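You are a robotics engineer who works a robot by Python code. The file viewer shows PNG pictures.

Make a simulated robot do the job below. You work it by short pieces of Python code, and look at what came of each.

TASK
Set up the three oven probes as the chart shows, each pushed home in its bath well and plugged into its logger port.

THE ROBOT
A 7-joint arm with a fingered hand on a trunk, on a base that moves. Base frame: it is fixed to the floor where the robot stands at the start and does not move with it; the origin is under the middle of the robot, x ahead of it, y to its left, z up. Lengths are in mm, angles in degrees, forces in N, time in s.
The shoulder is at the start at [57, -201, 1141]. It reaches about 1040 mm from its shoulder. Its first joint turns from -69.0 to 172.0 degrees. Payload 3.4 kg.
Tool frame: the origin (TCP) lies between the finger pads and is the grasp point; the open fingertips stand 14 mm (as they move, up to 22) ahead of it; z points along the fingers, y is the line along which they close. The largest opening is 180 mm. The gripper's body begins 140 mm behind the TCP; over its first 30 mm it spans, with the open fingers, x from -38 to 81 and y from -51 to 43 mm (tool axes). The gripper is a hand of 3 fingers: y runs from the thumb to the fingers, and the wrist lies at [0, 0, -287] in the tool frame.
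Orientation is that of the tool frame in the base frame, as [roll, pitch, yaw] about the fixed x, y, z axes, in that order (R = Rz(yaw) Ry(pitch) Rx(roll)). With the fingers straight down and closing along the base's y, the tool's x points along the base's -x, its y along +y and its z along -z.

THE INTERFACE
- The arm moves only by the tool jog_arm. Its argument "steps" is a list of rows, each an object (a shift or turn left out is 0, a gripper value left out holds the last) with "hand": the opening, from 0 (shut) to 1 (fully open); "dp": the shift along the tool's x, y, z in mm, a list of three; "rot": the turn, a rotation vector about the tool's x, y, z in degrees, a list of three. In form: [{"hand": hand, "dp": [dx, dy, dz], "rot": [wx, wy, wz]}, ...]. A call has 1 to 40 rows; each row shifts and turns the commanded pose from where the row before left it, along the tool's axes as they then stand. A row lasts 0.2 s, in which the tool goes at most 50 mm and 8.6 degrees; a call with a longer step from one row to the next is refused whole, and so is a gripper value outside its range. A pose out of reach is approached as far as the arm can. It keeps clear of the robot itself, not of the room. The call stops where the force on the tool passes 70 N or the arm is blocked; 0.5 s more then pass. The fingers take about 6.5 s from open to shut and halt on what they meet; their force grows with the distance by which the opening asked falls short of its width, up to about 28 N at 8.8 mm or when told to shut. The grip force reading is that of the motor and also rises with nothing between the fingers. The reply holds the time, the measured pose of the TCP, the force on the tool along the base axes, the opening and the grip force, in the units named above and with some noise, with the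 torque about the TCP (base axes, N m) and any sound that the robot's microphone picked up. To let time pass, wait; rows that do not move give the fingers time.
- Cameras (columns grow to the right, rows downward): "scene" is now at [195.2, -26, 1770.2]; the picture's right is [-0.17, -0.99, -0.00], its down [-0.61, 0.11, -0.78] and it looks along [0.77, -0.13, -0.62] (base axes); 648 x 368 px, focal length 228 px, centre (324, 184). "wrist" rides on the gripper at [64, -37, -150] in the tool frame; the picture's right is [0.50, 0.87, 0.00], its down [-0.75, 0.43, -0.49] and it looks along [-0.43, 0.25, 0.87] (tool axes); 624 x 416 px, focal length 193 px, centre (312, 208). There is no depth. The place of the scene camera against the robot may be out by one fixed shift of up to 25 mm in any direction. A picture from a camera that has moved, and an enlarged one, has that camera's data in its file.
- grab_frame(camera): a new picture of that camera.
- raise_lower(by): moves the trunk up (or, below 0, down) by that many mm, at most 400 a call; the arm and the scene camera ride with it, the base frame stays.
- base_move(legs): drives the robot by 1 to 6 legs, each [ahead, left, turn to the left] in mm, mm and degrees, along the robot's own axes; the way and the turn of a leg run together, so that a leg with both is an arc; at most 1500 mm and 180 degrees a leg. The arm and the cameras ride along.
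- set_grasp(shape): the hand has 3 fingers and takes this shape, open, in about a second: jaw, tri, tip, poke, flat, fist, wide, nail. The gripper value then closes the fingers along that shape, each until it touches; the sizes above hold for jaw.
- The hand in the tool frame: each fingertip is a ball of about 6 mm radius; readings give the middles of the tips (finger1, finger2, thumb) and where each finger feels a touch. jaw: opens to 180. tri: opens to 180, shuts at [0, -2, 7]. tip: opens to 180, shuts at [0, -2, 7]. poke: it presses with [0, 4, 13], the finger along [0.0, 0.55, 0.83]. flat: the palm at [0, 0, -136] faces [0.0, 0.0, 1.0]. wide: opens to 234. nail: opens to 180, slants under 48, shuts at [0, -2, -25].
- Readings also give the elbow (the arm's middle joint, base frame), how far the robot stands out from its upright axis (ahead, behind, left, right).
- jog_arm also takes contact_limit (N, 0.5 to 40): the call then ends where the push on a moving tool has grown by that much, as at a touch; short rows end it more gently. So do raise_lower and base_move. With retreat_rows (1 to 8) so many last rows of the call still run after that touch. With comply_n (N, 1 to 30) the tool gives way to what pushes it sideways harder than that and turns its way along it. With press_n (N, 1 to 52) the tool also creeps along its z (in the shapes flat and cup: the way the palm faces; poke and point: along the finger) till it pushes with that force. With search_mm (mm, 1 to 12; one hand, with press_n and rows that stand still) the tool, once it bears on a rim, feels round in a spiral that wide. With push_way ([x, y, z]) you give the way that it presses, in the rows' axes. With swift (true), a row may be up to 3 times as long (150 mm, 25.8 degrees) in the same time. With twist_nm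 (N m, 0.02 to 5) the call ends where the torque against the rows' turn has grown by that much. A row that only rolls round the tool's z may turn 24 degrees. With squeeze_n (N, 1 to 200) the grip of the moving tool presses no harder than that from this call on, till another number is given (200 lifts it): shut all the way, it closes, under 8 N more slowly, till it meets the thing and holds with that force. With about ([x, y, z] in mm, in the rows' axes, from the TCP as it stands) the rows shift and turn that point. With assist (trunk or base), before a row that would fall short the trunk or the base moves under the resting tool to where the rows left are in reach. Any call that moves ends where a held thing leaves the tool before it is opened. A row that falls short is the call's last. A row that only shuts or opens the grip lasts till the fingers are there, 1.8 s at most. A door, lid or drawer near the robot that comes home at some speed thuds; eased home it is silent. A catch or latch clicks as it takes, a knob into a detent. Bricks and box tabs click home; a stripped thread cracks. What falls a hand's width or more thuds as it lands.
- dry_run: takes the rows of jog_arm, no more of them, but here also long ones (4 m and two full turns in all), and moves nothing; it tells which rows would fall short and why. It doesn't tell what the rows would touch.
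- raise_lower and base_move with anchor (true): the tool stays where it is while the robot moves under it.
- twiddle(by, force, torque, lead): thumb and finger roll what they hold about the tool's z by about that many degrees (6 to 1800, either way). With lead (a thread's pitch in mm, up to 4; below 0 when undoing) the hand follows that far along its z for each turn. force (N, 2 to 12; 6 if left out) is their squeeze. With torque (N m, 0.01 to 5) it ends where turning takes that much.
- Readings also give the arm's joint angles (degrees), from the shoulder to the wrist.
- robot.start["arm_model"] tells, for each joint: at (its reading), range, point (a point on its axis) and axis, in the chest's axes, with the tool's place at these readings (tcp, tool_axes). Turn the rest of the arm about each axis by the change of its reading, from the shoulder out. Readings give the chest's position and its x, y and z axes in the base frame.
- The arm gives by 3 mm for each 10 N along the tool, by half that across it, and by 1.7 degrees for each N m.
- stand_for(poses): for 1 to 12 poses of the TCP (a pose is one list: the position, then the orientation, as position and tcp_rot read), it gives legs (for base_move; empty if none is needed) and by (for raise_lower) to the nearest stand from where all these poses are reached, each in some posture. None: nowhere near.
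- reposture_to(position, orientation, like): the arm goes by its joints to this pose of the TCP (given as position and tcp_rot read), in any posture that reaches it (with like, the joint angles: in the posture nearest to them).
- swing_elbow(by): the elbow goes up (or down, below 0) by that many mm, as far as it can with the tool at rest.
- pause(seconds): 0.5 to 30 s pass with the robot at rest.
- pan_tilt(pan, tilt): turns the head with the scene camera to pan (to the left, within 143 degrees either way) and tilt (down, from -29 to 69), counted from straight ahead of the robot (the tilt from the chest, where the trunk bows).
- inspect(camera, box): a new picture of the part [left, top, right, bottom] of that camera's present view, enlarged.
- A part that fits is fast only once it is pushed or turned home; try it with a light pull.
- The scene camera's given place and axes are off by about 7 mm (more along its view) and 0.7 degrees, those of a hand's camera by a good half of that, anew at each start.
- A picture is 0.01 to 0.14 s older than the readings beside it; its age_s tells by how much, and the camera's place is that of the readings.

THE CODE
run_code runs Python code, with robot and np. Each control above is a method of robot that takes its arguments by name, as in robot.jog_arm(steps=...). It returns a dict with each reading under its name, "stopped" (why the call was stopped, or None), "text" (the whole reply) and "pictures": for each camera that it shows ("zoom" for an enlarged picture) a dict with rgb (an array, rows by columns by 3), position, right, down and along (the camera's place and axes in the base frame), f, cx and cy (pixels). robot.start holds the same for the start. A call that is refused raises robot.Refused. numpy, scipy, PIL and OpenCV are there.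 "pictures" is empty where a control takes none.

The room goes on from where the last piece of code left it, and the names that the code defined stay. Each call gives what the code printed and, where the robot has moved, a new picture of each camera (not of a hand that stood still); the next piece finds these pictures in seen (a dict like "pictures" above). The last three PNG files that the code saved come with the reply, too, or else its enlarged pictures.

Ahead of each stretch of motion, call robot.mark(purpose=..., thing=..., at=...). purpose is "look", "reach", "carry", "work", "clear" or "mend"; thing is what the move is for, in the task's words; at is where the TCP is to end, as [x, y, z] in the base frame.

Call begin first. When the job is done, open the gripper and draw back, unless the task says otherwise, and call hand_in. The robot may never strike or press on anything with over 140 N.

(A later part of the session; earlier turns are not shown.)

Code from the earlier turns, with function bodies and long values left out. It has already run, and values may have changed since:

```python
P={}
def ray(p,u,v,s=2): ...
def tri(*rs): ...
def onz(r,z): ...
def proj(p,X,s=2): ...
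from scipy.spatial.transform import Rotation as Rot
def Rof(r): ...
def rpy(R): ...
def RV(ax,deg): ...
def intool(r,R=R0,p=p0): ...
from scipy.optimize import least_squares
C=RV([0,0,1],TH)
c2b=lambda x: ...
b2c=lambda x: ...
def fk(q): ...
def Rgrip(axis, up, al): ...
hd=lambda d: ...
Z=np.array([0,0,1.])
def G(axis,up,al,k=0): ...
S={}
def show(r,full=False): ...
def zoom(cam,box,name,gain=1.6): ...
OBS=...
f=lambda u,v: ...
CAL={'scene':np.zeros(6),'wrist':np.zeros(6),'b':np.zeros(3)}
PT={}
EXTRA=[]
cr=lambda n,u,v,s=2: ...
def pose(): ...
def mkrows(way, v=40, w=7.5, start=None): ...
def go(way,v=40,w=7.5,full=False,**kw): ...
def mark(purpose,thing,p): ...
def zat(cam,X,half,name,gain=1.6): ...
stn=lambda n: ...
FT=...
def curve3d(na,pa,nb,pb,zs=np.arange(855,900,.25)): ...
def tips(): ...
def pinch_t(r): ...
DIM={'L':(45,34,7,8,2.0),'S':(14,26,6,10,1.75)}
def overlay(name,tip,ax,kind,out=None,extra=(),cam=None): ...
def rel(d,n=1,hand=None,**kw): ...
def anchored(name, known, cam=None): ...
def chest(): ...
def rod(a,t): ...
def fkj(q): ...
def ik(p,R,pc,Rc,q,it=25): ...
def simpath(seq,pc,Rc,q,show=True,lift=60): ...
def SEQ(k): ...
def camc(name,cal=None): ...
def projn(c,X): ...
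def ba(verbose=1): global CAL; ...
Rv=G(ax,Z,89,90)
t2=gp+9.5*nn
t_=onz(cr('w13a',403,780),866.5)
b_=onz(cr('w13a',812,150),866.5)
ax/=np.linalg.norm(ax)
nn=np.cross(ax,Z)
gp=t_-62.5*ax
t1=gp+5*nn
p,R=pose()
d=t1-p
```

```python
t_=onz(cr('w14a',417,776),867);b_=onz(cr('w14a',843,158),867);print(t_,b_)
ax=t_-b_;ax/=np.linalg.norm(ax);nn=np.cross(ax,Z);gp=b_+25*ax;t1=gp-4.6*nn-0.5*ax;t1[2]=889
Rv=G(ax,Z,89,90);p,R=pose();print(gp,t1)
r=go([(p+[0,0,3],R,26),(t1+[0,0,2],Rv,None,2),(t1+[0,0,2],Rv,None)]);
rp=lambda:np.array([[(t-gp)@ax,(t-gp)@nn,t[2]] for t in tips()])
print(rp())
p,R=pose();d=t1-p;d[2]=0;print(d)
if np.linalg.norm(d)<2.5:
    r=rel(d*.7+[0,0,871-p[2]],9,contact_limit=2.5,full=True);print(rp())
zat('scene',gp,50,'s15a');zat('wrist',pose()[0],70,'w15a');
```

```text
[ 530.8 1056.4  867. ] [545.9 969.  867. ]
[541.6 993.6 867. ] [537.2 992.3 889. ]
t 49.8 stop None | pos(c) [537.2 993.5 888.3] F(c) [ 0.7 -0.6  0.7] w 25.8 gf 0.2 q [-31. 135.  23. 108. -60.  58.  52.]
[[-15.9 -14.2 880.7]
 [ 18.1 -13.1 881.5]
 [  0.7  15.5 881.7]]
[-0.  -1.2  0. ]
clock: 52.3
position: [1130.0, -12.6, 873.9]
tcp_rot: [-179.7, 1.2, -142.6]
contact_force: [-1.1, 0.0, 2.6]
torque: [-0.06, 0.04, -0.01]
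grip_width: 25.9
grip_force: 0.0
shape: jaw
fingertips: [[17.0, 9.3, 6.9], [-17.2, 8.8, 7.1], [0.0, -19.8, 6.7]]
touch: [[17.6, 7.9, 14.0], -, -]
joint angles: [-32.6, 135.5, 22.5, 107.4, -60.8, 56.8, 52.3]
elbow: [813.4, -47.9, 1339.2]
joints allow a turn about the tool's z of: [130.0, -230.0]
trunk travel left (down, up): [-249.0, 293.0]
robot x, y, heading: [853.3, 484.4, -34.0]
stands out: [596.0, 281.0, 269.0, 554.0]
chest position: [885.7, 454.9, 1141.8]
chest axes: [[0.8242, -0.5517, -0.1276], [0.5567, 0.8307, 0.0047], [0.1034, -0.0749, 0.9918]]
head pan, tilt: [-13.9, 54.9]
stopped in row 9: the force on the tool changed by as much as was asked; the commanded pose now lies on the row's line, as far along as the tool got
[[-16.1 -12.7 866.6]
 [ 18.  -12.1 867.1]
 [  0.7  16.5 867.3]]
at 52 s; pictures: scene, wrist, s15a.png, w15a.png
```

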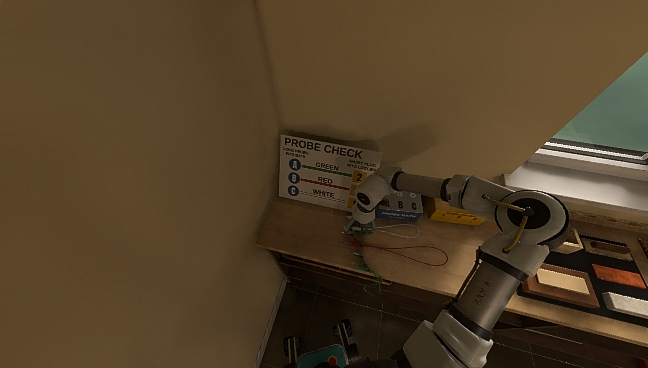

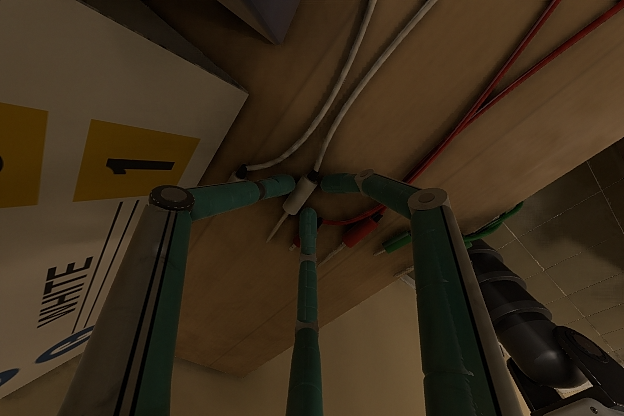

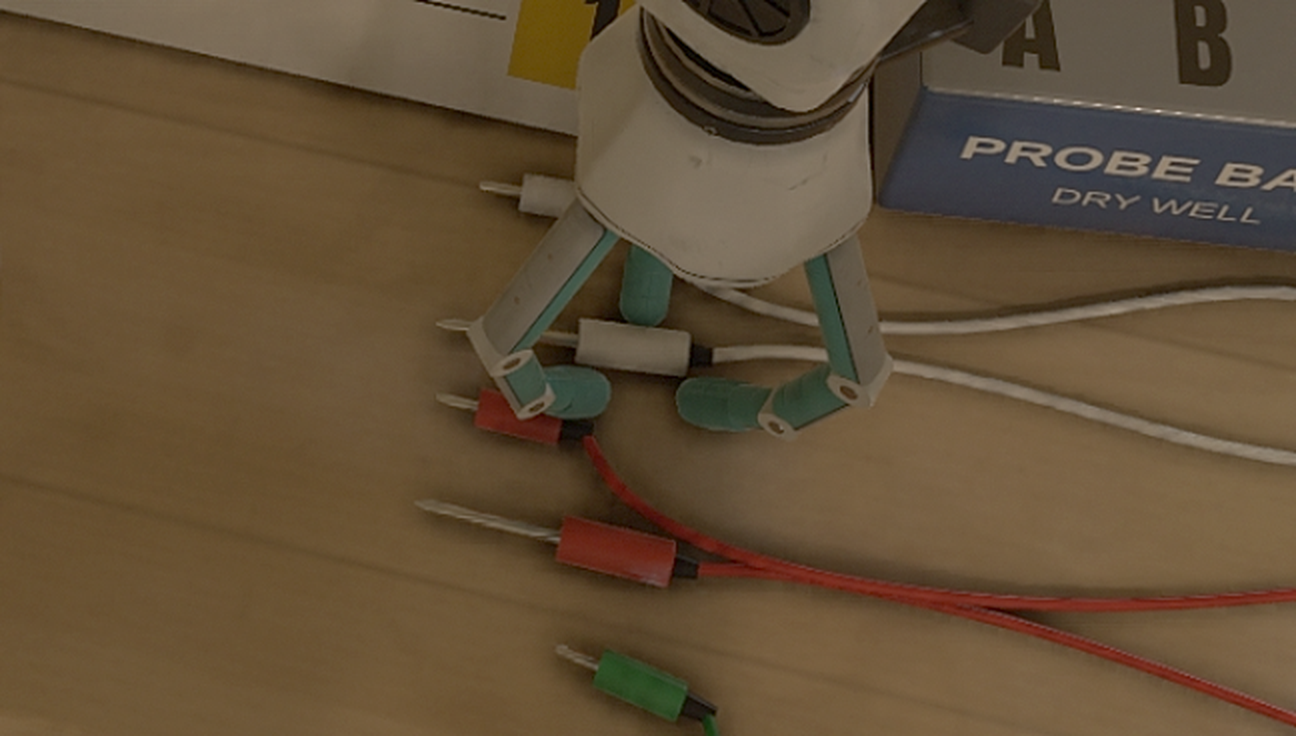

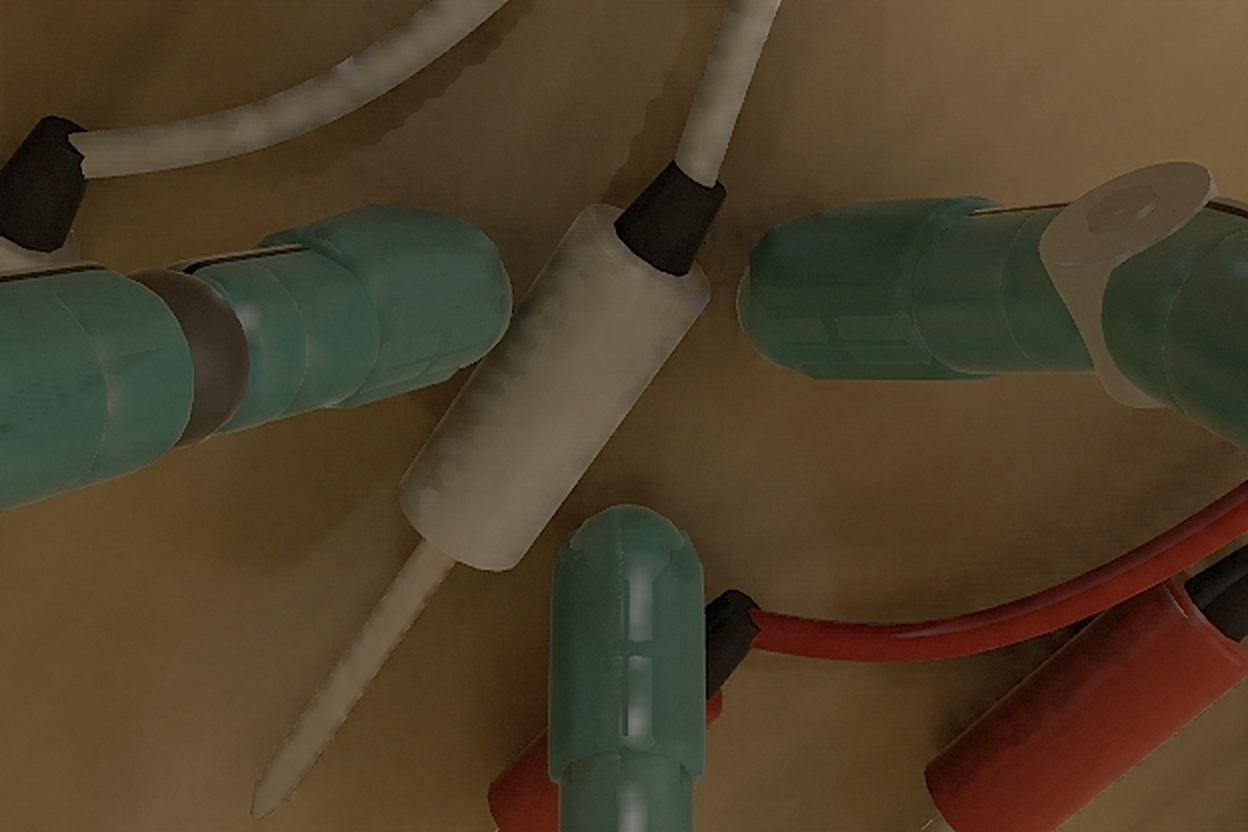

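```python
t_=onz(cr('w15a',253,819),867);b_=onz(cr('w15a',700,176),867);print(t_,b_)
ax=t_-b_;ax/=np.linalg.norm(ax);nn=np.cross(ax,Z);gp=b_+25*ax;print(rp())
mark('reach','white probe',pose()[0])
r=rel(1.5*ax+[0,0,.5],1,hand=0,still=3,squeeze_n=8,full=True);print(rp())
zat('scene',gp,50,'s16a');zat('wrist',pose()[0]+5*ax,75,'w16a');
```

```text
[ 536.5 1061.9  867. ] [545.9 973.6 867. ]
[[-21.6 -13.8 866.6]
 [ 12.6 -15.4 867.1]
 [ -2.9  14.2 867.3]]
clock: 53.8
position: [1131.0, -11.2, 875.4]
tcp_rot: [-179.7, 1.3, -142.5]
contact_force: [-0.4, 0.1, 1.2]
mean force: [-0.28, 0.25, 0.46]
torque: [0.02, -0.03, 0.01]
grip_width: 16.8
grip_force: 5.3
shape: jaw
fingertips: [[6.9, 6.0, 5.4], [-6.1, 6.3, 5.8], [0.1, -16.3, 6.2]]
touch: [[7.7, 0.4, 6.2], [-6.1, 1.0, 7.3], [1.1, -12.2, 6.5]]
joint angles: [-32.5, 135.6, 22.6, 107.5, -60.8, 56.8, 52.4]
elbow: [814.2, -43.5, 1340.4]
joints allow a turn about the tool's z of: [130.0, -230.0]
trunk travel left (down, up): [-249.0, 293.0]
robot x, y, heading: [853.3, 484.4, -34.0]
stands out: [596.0, 281.0, 269.0, 554.0]
chest position: [885.9, 454.8, 1141.8]
chest axes: [[0.8242, -0.5517, -0.1277], [0.5567, 0.8307, 0.0047], [0.1035, -0.075, 0.9918]]
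head pan, tilt: [-13.9, 54.9]
[[ -9.7 -11.7 869.8]
 [  3.2 -12.8 869.7]
 [ -1.5  10.1 869.3]]
at 54 s; pictures: scene, wrist, s16a.png, w16a.png
```

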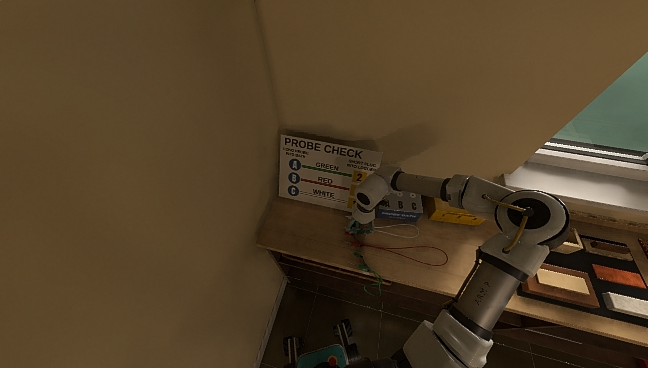

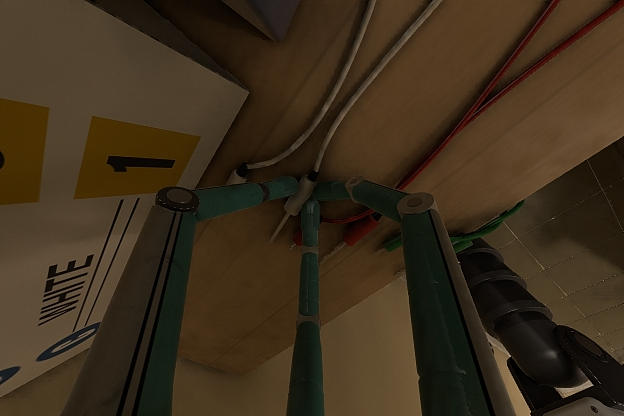

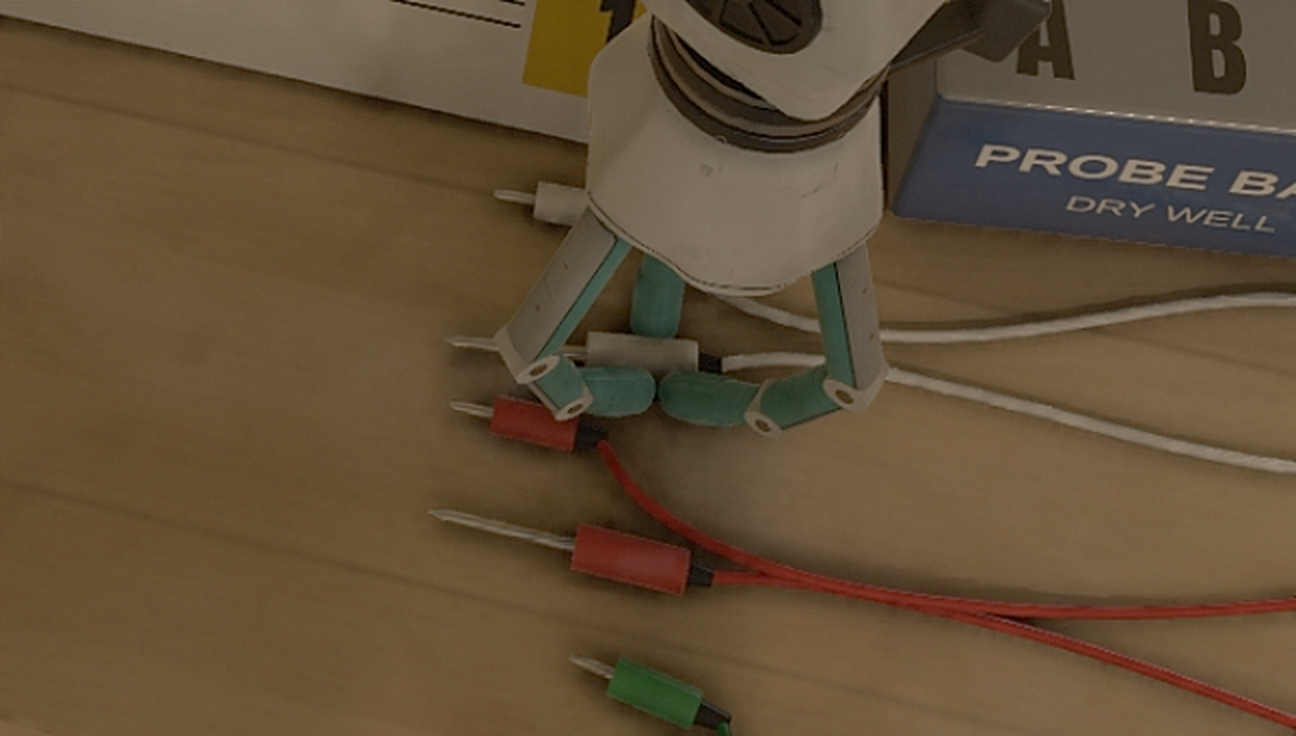

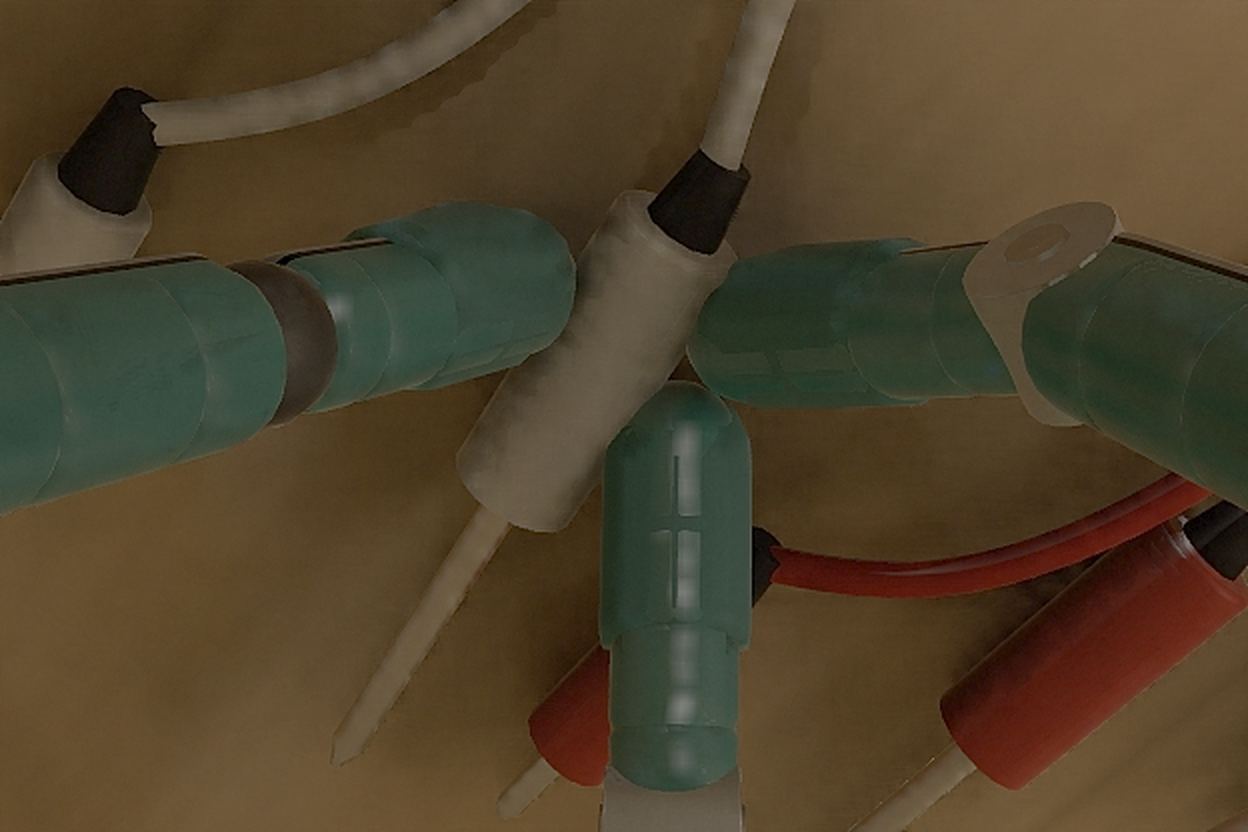

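```python
PIN=np.array([0,-5.,7.])
def leanpose(c,yaw,lean,roll):
    a=hd(yaw);up=Z*np.cos(np.radians(roll))+np.cross(a,Z)*np.sin(np.radians(roll));R=G(a,up,90-lean,90)
    return np.array(c,float)-R@PIN,R
p,R=pose();c0=p+R@PIN;print(c0)
way=[(*leanpose([c0[0],c0[1],c0[2]+(869.6-c0[2])*t],99.7-24*t,1+27*t,7*t),None) for t in (.25,.5,.75,1)]
mark('carry','white probe',PT['C']+[0,0,25])
r=go(way,w=6,full=True);print(tips())
zat('scene',gp,50,'s17a');zat('wrist',pose()[0]+5*ax,75,'w17a');
```

```text
[542.3 996.2 868.4]
clock: 56.6
position: [1129.2, -13.0, 877.1]
tcp_rot: [172.2, 27.6, -170.1]
contact_force: [0.8, -0.4, 0.1]
torque: [-0.02, -0.01, -0.02]
grip_width: 16.8
grip_force: 5.2
shape: jaw
fingertips: [[6.2, 5.7, 4.1], [-5.3, 5.2, 4.8], [0.1, -16.3, 6.2]]
touch: [[5.1, 2.9, 5.7], [-4.3, 2.9, 8.5], [-0.3, -12.4, 7.5]]
joint angles: [-23.1, 108.8, 14.2, 113.3, -60.8, 45.0, 61.4]
elbow: [664.3, -69.0, 1235.5]
joints allow a turn about the tool's z of: [190.0, -240.0]
trunk travel left (down, up): [-249.0, 293.0]
robot x, y, heading: [853.3, 484.4, -34.0]
stands out: [545.0, 282.0, 269.0, 651.0]
chest position: [885.0, 455.3, 1143.5]
chest axes: [[0.8243, -0.5517, -0.127], [0.5568, 0.8306, 0.0058], [0.1023, -0.0755, 0.9919]]
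head pan, tilt: [-13.9, 54.9]
[[ 531.   990.9  871.3]
 [ 534.6 1000.8  876. ]
 [ 553.9  991.7  869.6]]
at 57 s; pictures: scene, wrist, s17a.png, w17a.png
```

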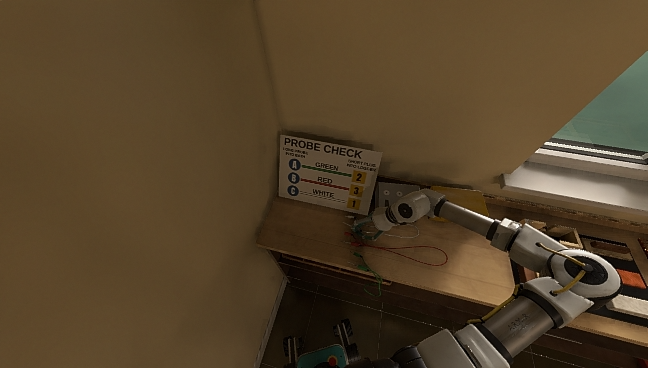

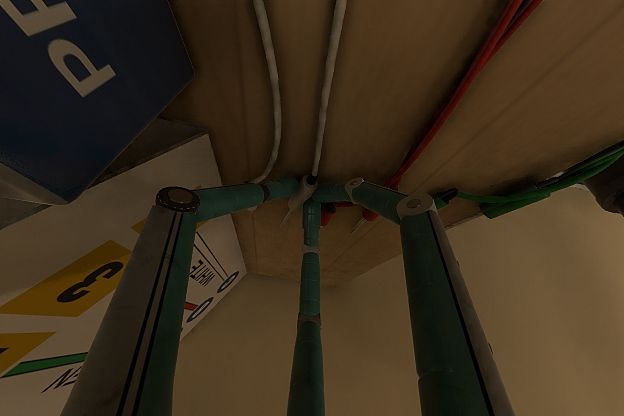

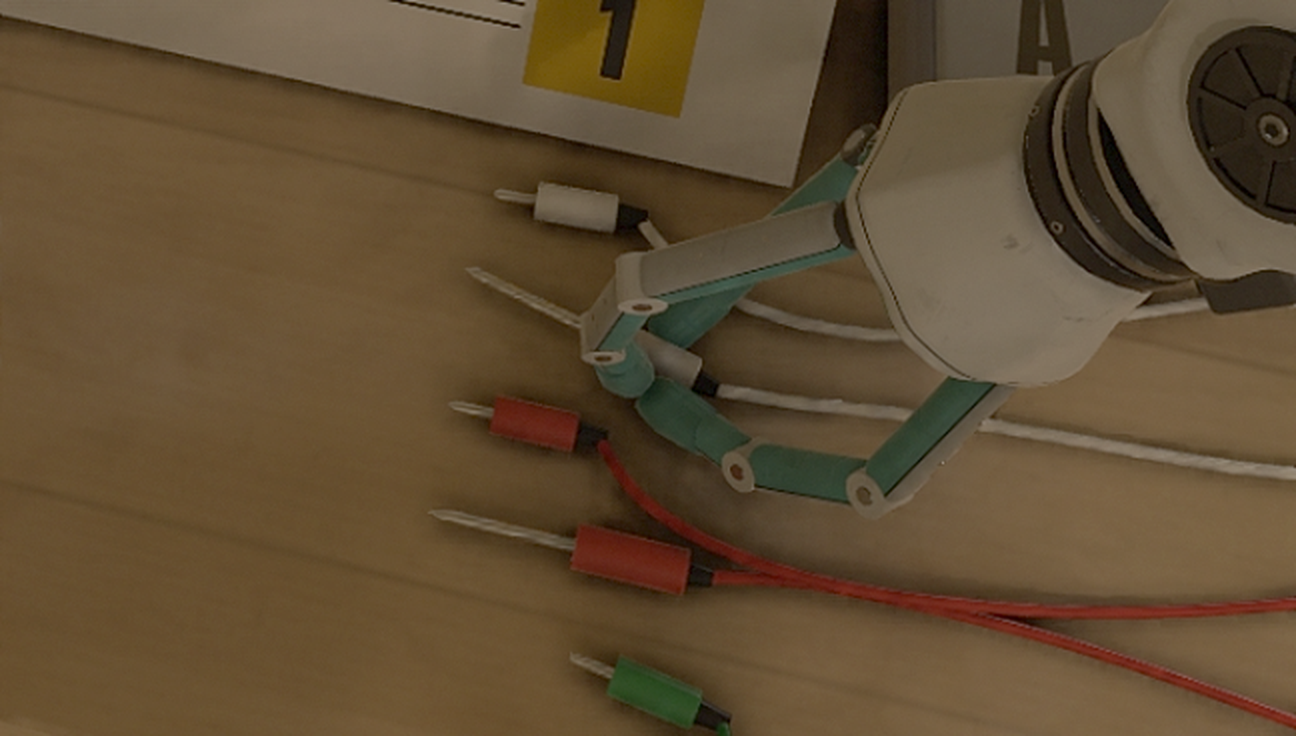

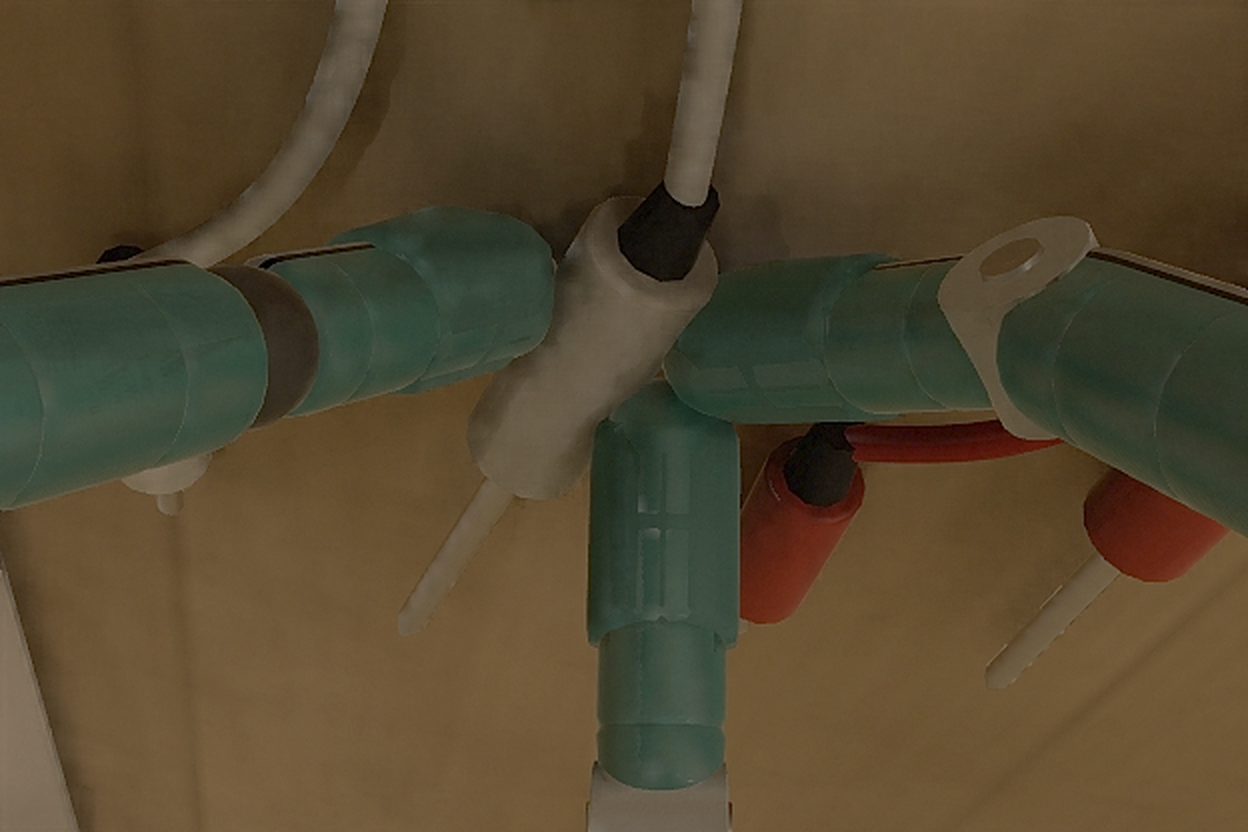

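```python
def fitplug(views,kind,init=None):
    # views: list of (camera, {distance from the tip along the axis: pixel}); returns tip, axis
    L=sum(np.array(DIM[kind])[[0,1,3]])
    def un(x): return x[:3],x[3:]/np.linalg.norm(x[3:])
    def f(x):
        t,a=un(x);res=[np.linalg.norm(x[3:])-1]
        for c,o in views:
            for s_,uv in o.items():
                X=t-a*(L if s_=='b' else s_);w=(X-c['position'])@c['along'];res+=list((proj(c,X)-uv)/2/c['f']*w/(.3 if w<500 else .6))
        return res
    p,R=pose();s=least_squares(f,init if init is not None else np.r_[p-R[:,0]*40,-R[:,0]]);t,a=un(s.x)
    tt,at=R.T@(t-p),R.T@a;sp=(tt-PIN)@at
    print('tip',t,'axis',np.round(a,3).tolist(),'| tool: tip',tt,'theta',np.degrees(np.arcsin(at[2])).round(1),'yaw',np.degrees(np.arctan2(at[1],-at[0])).round(1),'pinch s',sp.round(1),'at',tt-sp*at,'res',np.abs(s.fun).max().round(1))
    return t,a
cs=anchored('s17a',{'q1':(523,83),'q4':(681,118)})
t_,a_=fitplug([(cs,{0:(465,269),'b':(718,389)}),(camc('w17a'),{0:(404,634),'b':(690,194)})],'L')
overlay('w17a',t_,a_,'L',extra=tips())
```

```text
tip [ 555.5 1059.4  876.5] axis [0.207, 0.973, 0.104] | tool: tip [-60.6  -0.5  32.6] theta 22.1 yaw 3.2 pinch s 65.9 at [ 0.4 -3.9  7.8] res 2.0
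at 57 s; pictures: w17a_o.png
```

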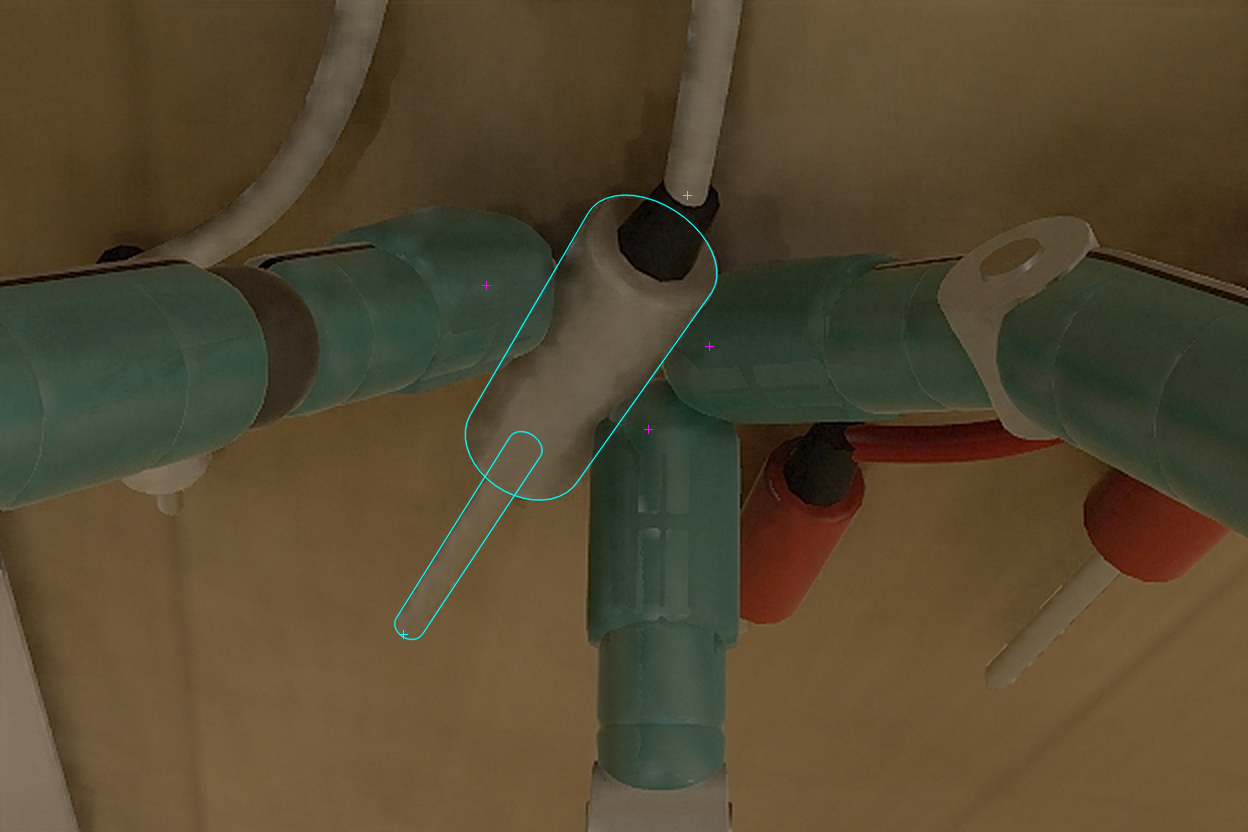

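```python
p,R=pose();c0=p+R@PIN;print(c0)
r=go([(*leanpose([c0[0],c0[1],868.3],72,37,8),None,2)],w=6);print(tips(),S['fingertips'])
zat('scene',gp,50,'s18a');zat('wrist',pose()[0]+5*ax,75,'w18a');
r=rel([0,-4,25],3,full=True)
zat('scene',gp,50,'s19a');zat('wrist',pose()[0]+5*ax,75,'w19a');
```

```text
[543.  994.9 870.4]
t 57.6 stop None | pos(c) [538.2 991.9 874.3] F(c) [ 1.6 -0.5  3.1] w 16.3 gf 8.2 q [-14.  94.   9. 116. -69.  45.  65.]
[[ 530.6  992.9  868.4]
 [ 533.6 1000.4  873.5]
 [ 553.6  991.3  866.8]] [[5.3, 6.6, 4.7], [-4.2, 6.8, 5.5], [-0.1, -15.7, 6.8]]
clock: 58.7
position: [1124.8, -15.7, 898.9]
tcp_rot: [169.7, 36.8, -176.6]
contact_force: [0.4, 0.6, 0.0]
torque: [0.05, 0.02, -0.03]
grip_width: 6.4
grip_force: 0.1
shape: jaw
fingertips: [[7.0, 3.6, 6.9], [-6.2, 3.7, 7.0], [-0.3, -8.7, 6.9]]
joint angles: [-9.6, 90.4, 10.8, 116.3, -71.3, 51.9, 67.4]
elbow: [604.7, -55.1, 1143.9]
joints allow a turn about the tool's z of: [210.0, -240.0]
trunk travel left (down, up): [-249.0, 293.0]
robot x, y, heading: [853.3, 484.4, -34.0]
stands out: [528.0, 283.0, 269.0, 661.0]
chest position: [884.3, 454.8, 1143.0]
chest axes: [[0.8244, -0.5516, -0.1268], [0.5567, 0.8307, 0.006], [0.102, -0.0755, 0.9919]]
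head pan, tilt: [-13.9, 54.9]
stopped in row 3: the held thing left the tool; the commanded pose is now the measured one
at 59 s; pictures: scene, wrist, w18a.png, s19a.png, w19a.png
```

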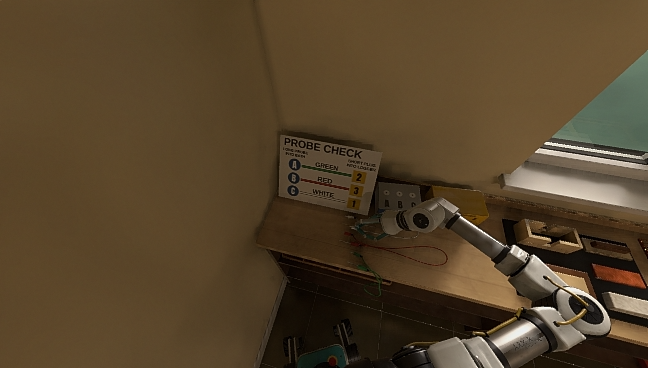

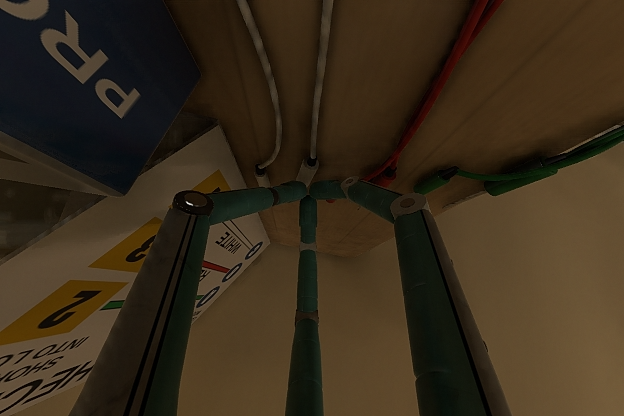

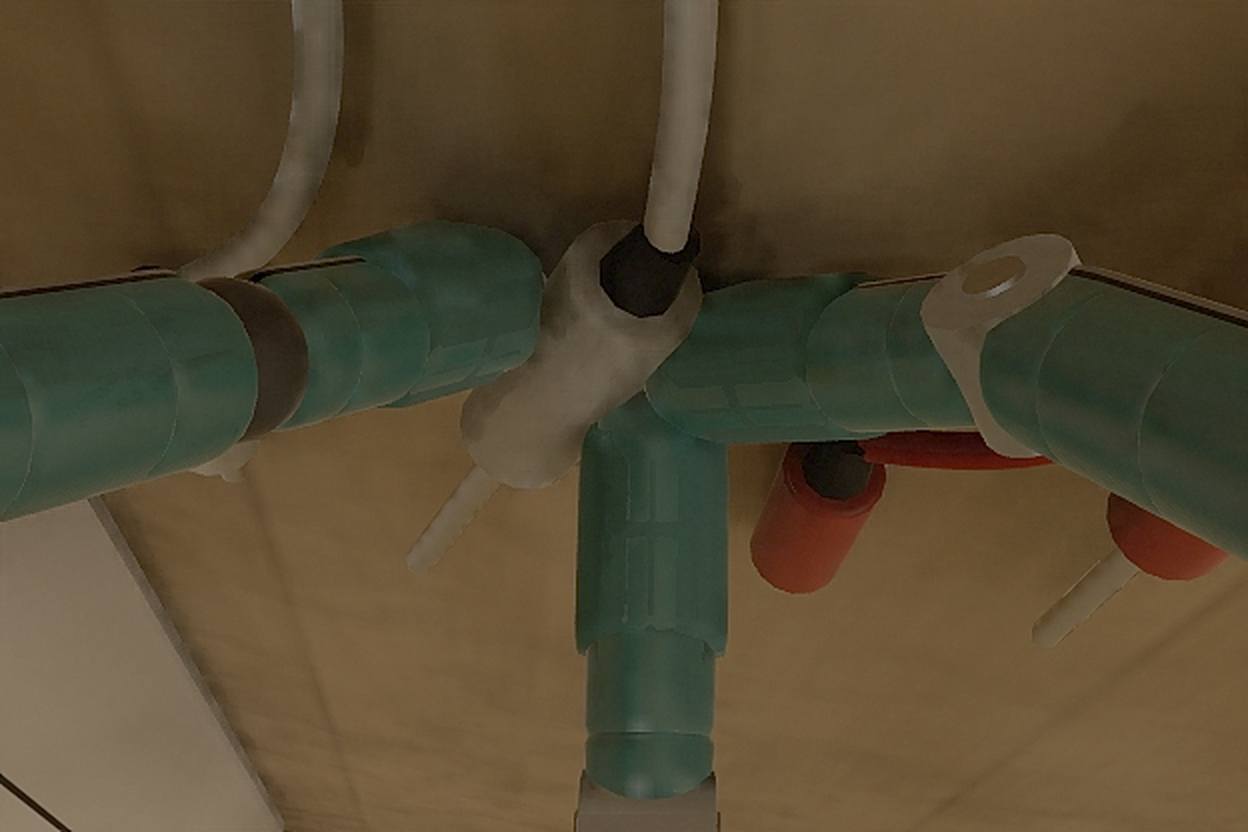

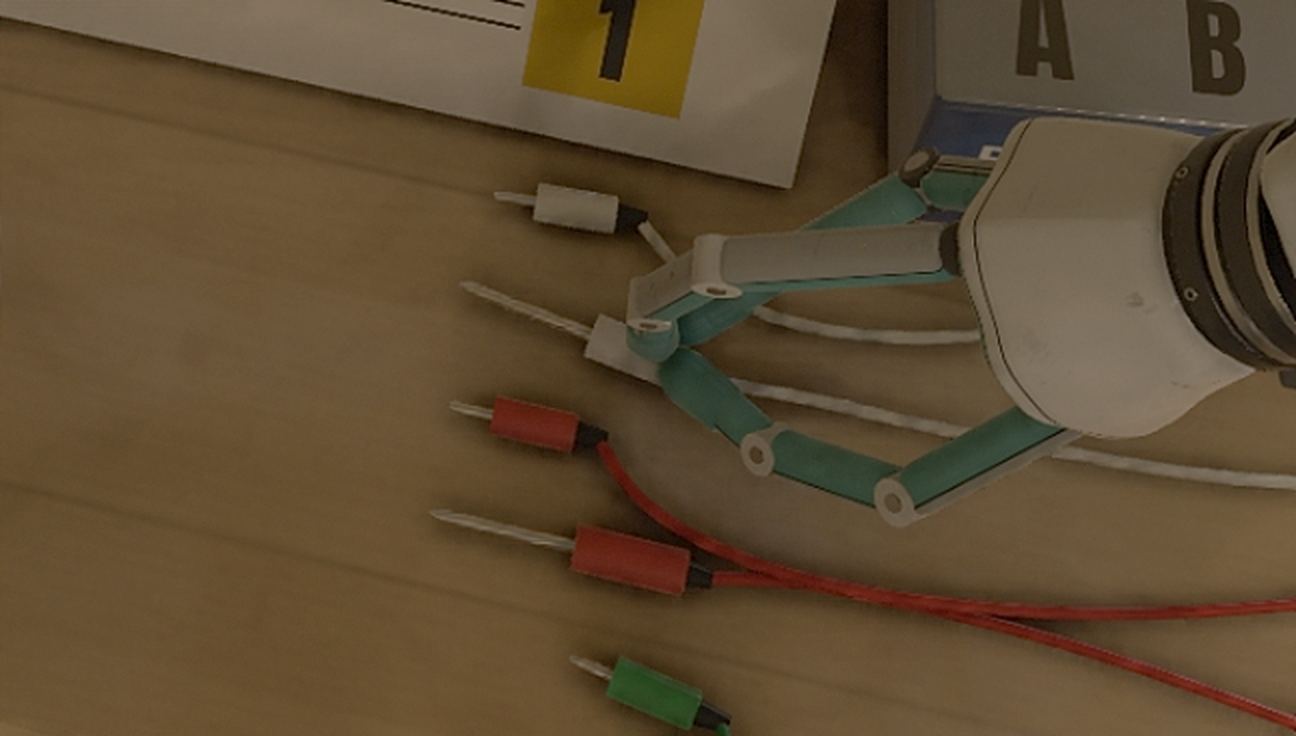

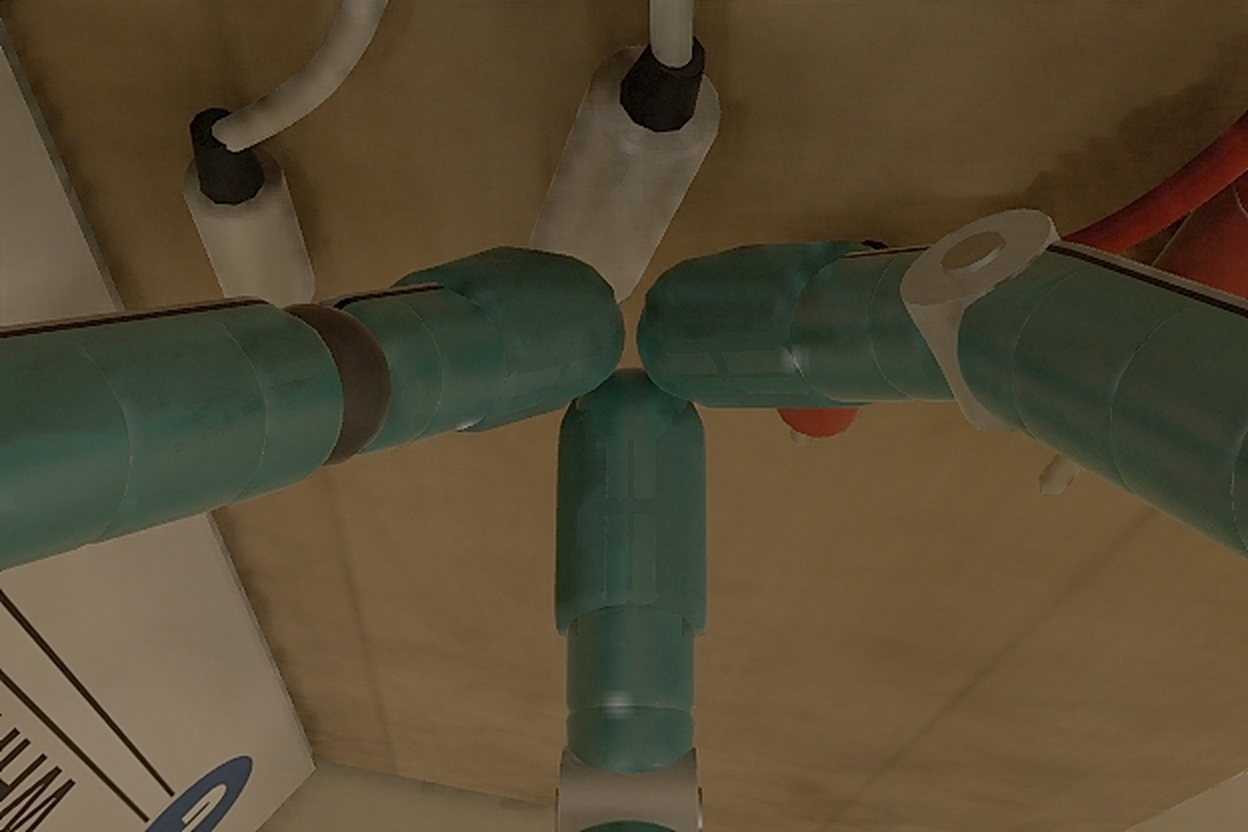

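```python
cs=anchored('s19a',{'q1':(523,85),'q4':(681,119)})
t_=onz(ray(cs,460,285),867);b_=onz(cr('w19a',672,52),867);print(t_,b_,np.linalg.norm(t_-b_))
ax=t_-b_;ax/=np.linalg.norm(ax);nn=np.cross(ax,Z);gp=t_-66*ax
Rg=G(ax,Z,27,0);tgt=gp-Rg@np.array([0,8.3,7.]);p,R=pose()
way=[((p+tgt+[0,0,22])/2+[0,0,3],G(ax,Z,40,45),21),(tgt+[0,0,16],Rg,None)]
d=robot.dry_run(steps=mkrows(way))['text'];print(d)
if 'every row' in d:
    mark('mend','white probe',tgt)
    r=go(way,full=True,squeeze_n=200);print(rp())
    zat('scene',gp,50,'s20a');zat('wrist',gp+10*ax,70,'w20a');
```

```text
[ 554.9 1060.6  867. ] [540.2 975.6 867. ] 86.23607504770754
every row is in reach
fingertips at the last pose, as now bent (base frame): [[1138.0, -22.0, 887.0], [1134.0, -9.0, 888.0], [1141.0, -13.0, 897.0]]
clock: 62.5
position: [1130.4, -16.6, 893.4]
tcp_rot: [-116.8, 0.3, -72.0]
contact_force: [-0.2, -0.4, 0.3]
torque: [-0.01, -0.02, 0.0]
grip_width: 19.7
grip_force: 0.1
shape: jaw
fingertips: [[15.1, 9.5, 7.1], [-14.2, 9.2, 7.9], [0.0, -17.3, 7.2]]
joint angles: [-10.3, 50.5, 22.6, 113.9, -77.3, 61.4, -53.3]
elbow: [588.5, 54.4, 906.5]
joints allow a turn about the tool's z of: [260.0, -120.0]
trunk travel left (down, up): [-249.0, 293.0]
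robot x, y, heading: [853.3, 484.4, -34.0]
stands out: [532.0, 283.0, 269.0, 592.0]
chest position: [884.1, 455.3, 1143.0]
chest axes: [[0.8244, -0.5517, -0.1263], [0.5567, 0.8307, 0.0057], [0.1018, -0.075, 0.992]]
head pan, tilt: [-13.9, 54.9]
[[ -1.6  13.8 881.6]
 [ -0.7 -15.5 881.7]
 [ 10.6  -1.1 905.6]]
at 62 s; pictures: scene, wrist, s20a.png, w20a.png
```

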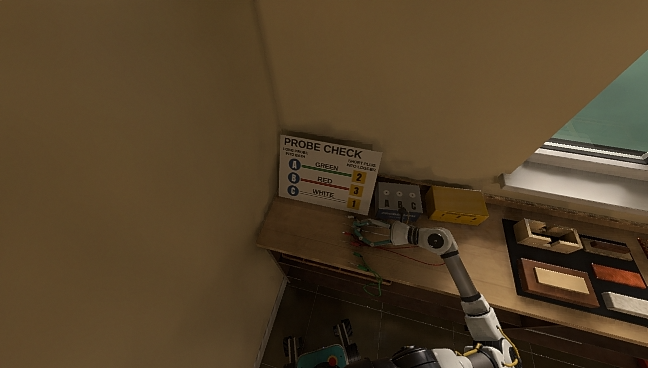

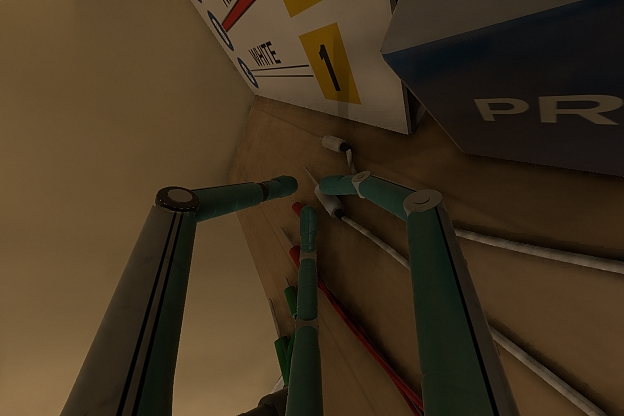

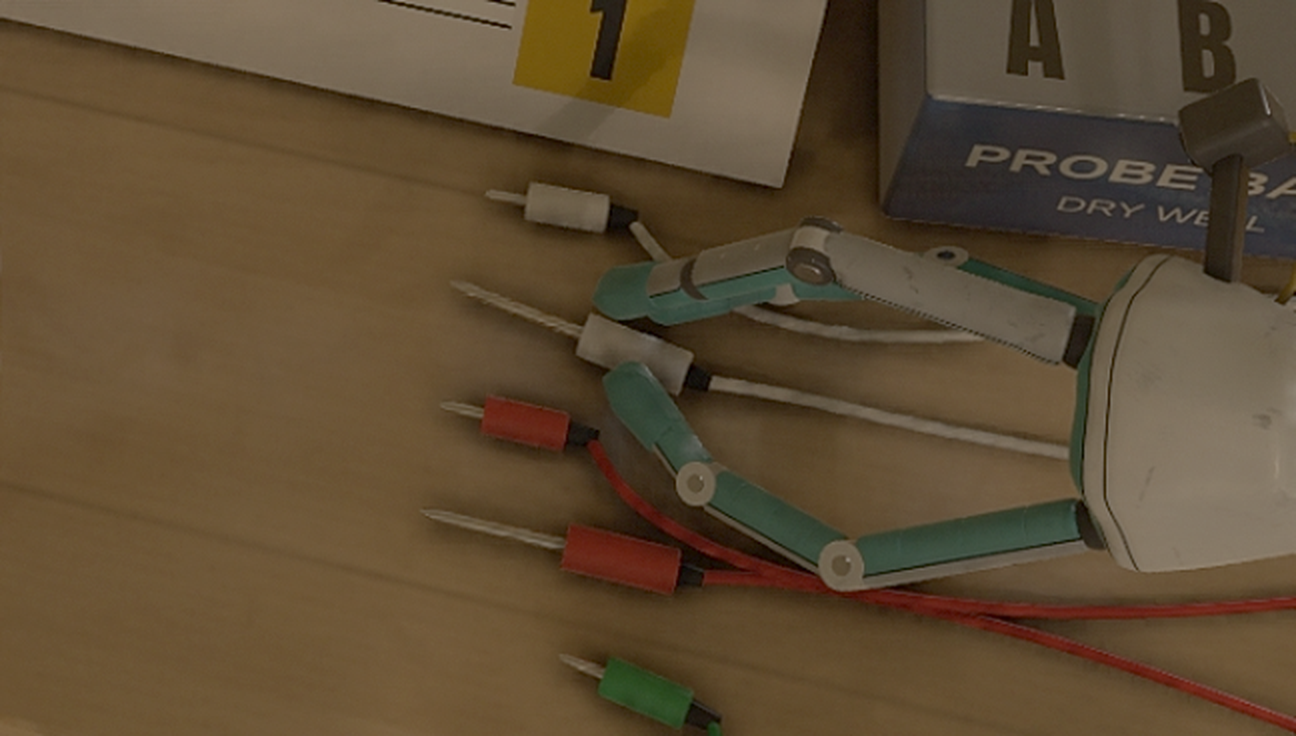

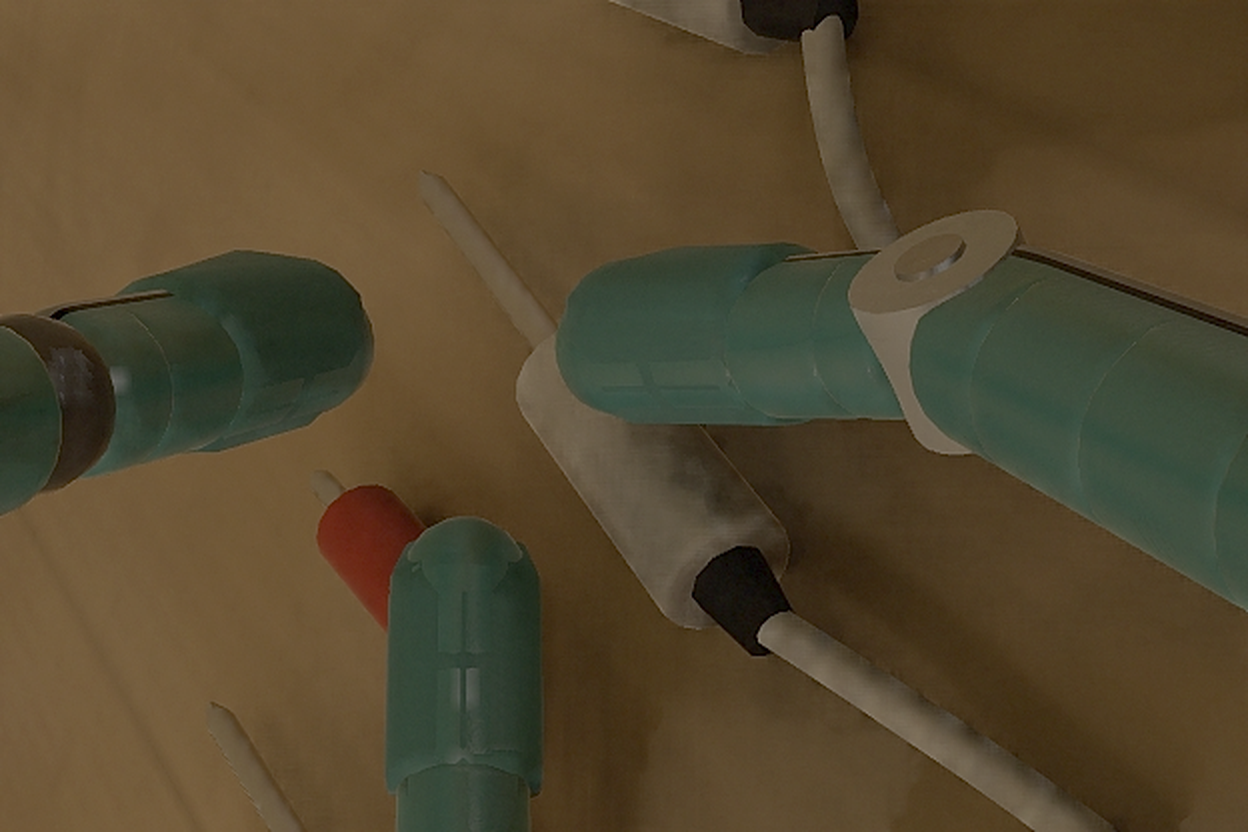

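```python
cs=anchored('s20a',{'q1':(513,85),'q4':(671,119)})
t_,a_=fitplug([(cs,{0:(450,285),'b':(710,381)}),(camc('w20a'),{0:(422,172),'b':(770,630)})],'L',np.r_[t_,ax])
ax=a_*[1,1,0];ax/=np.linalg.norm(ax);nn=np.cross(ax,Z);gp=t_-66*ax;e=rp()[:2].mean(0);print(e,b2c(S['elbow']))
r=rel(-e[0]*ax-e[1]*nn+[0,0,-9],2);print(rp())
r=rel([0,0,-9],6,contact_limit=2,full=True);print(rp())
zat('scene',gp,50,'s21a');zat('wrist',gp+10*ax,70,'w21a');
```

```text
tip [ 553.4 1059.7  867.7] axis [0.162, 0.987, -0.003] | tool: tip [ 0.  -7.9 72.7] theta 63.4 yaw -88.9 pinch s 60.0 at [ 0.6 18.9 19. ] res 3.8
[  0.   -0.1 881.7] [226.3 545.9 906.5]
t 63.3 stop None | pos(c) [542.9 993.2 885. ] F(c) [-0.9 -0.3  0. ] w 19.7 gf 0.1 q [-11.  50.  22. 113. -78.  61. -54.]
[[  0.7  15.4 873.2]
 [  1.8 -13.9 873.3]
 [ 13.    0.5 897.2]]
clock: 65.1
position: [1131.3, -15.5, 879.5]
tcp_rot: [-116.9, 0.1, -72.0]
contact_force: [-1.3, 0.8, 1.8]
torque: [-0.05, 0.05, -0.03]
grip_width: 19.7
grip_force: 0.1
shape: jaw
fingertips: [[14.8, 8.1, 7.4], [-13.7, 8.3, 7.0], [0.0, -17.3, 7.2]]
joint angles: [-10.9, 49.4, 21.9, 113.1, -77.8, 61.0, -55.1]
elbow: [586.2, 63.8, 901.0]
joints allow a turn about the tool's z of: [260.0, -110.0]
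trunk travel left (down, up): [-249.0, 293.0]
robot x, y, heading: [853.3, 484.4, -34.0]
stands out: [531.0, 283.0, 269.0, 589.0]
chest position: [884.1, 455.7, 1143.0]
chest axes: [[0.8245, -0.5517, -0.1261], [0.5567, 0.8307, 0.0056], [0.1016, -0.0748, 0.992]]
head pan, tilt: [-13.9, 54.9]
stopped in row 6: the force on the tool changed by as much as was asked; the commanded pose now lies on the row's line, as far along as the tool got
[[  1.6  13.6 868.9]
 [  1.4 -14.9 869. ]
 [ 13.   -1.1 891.7]]
at 65 s; pictures: scene, wrist, s21a.png, w21a.png
```

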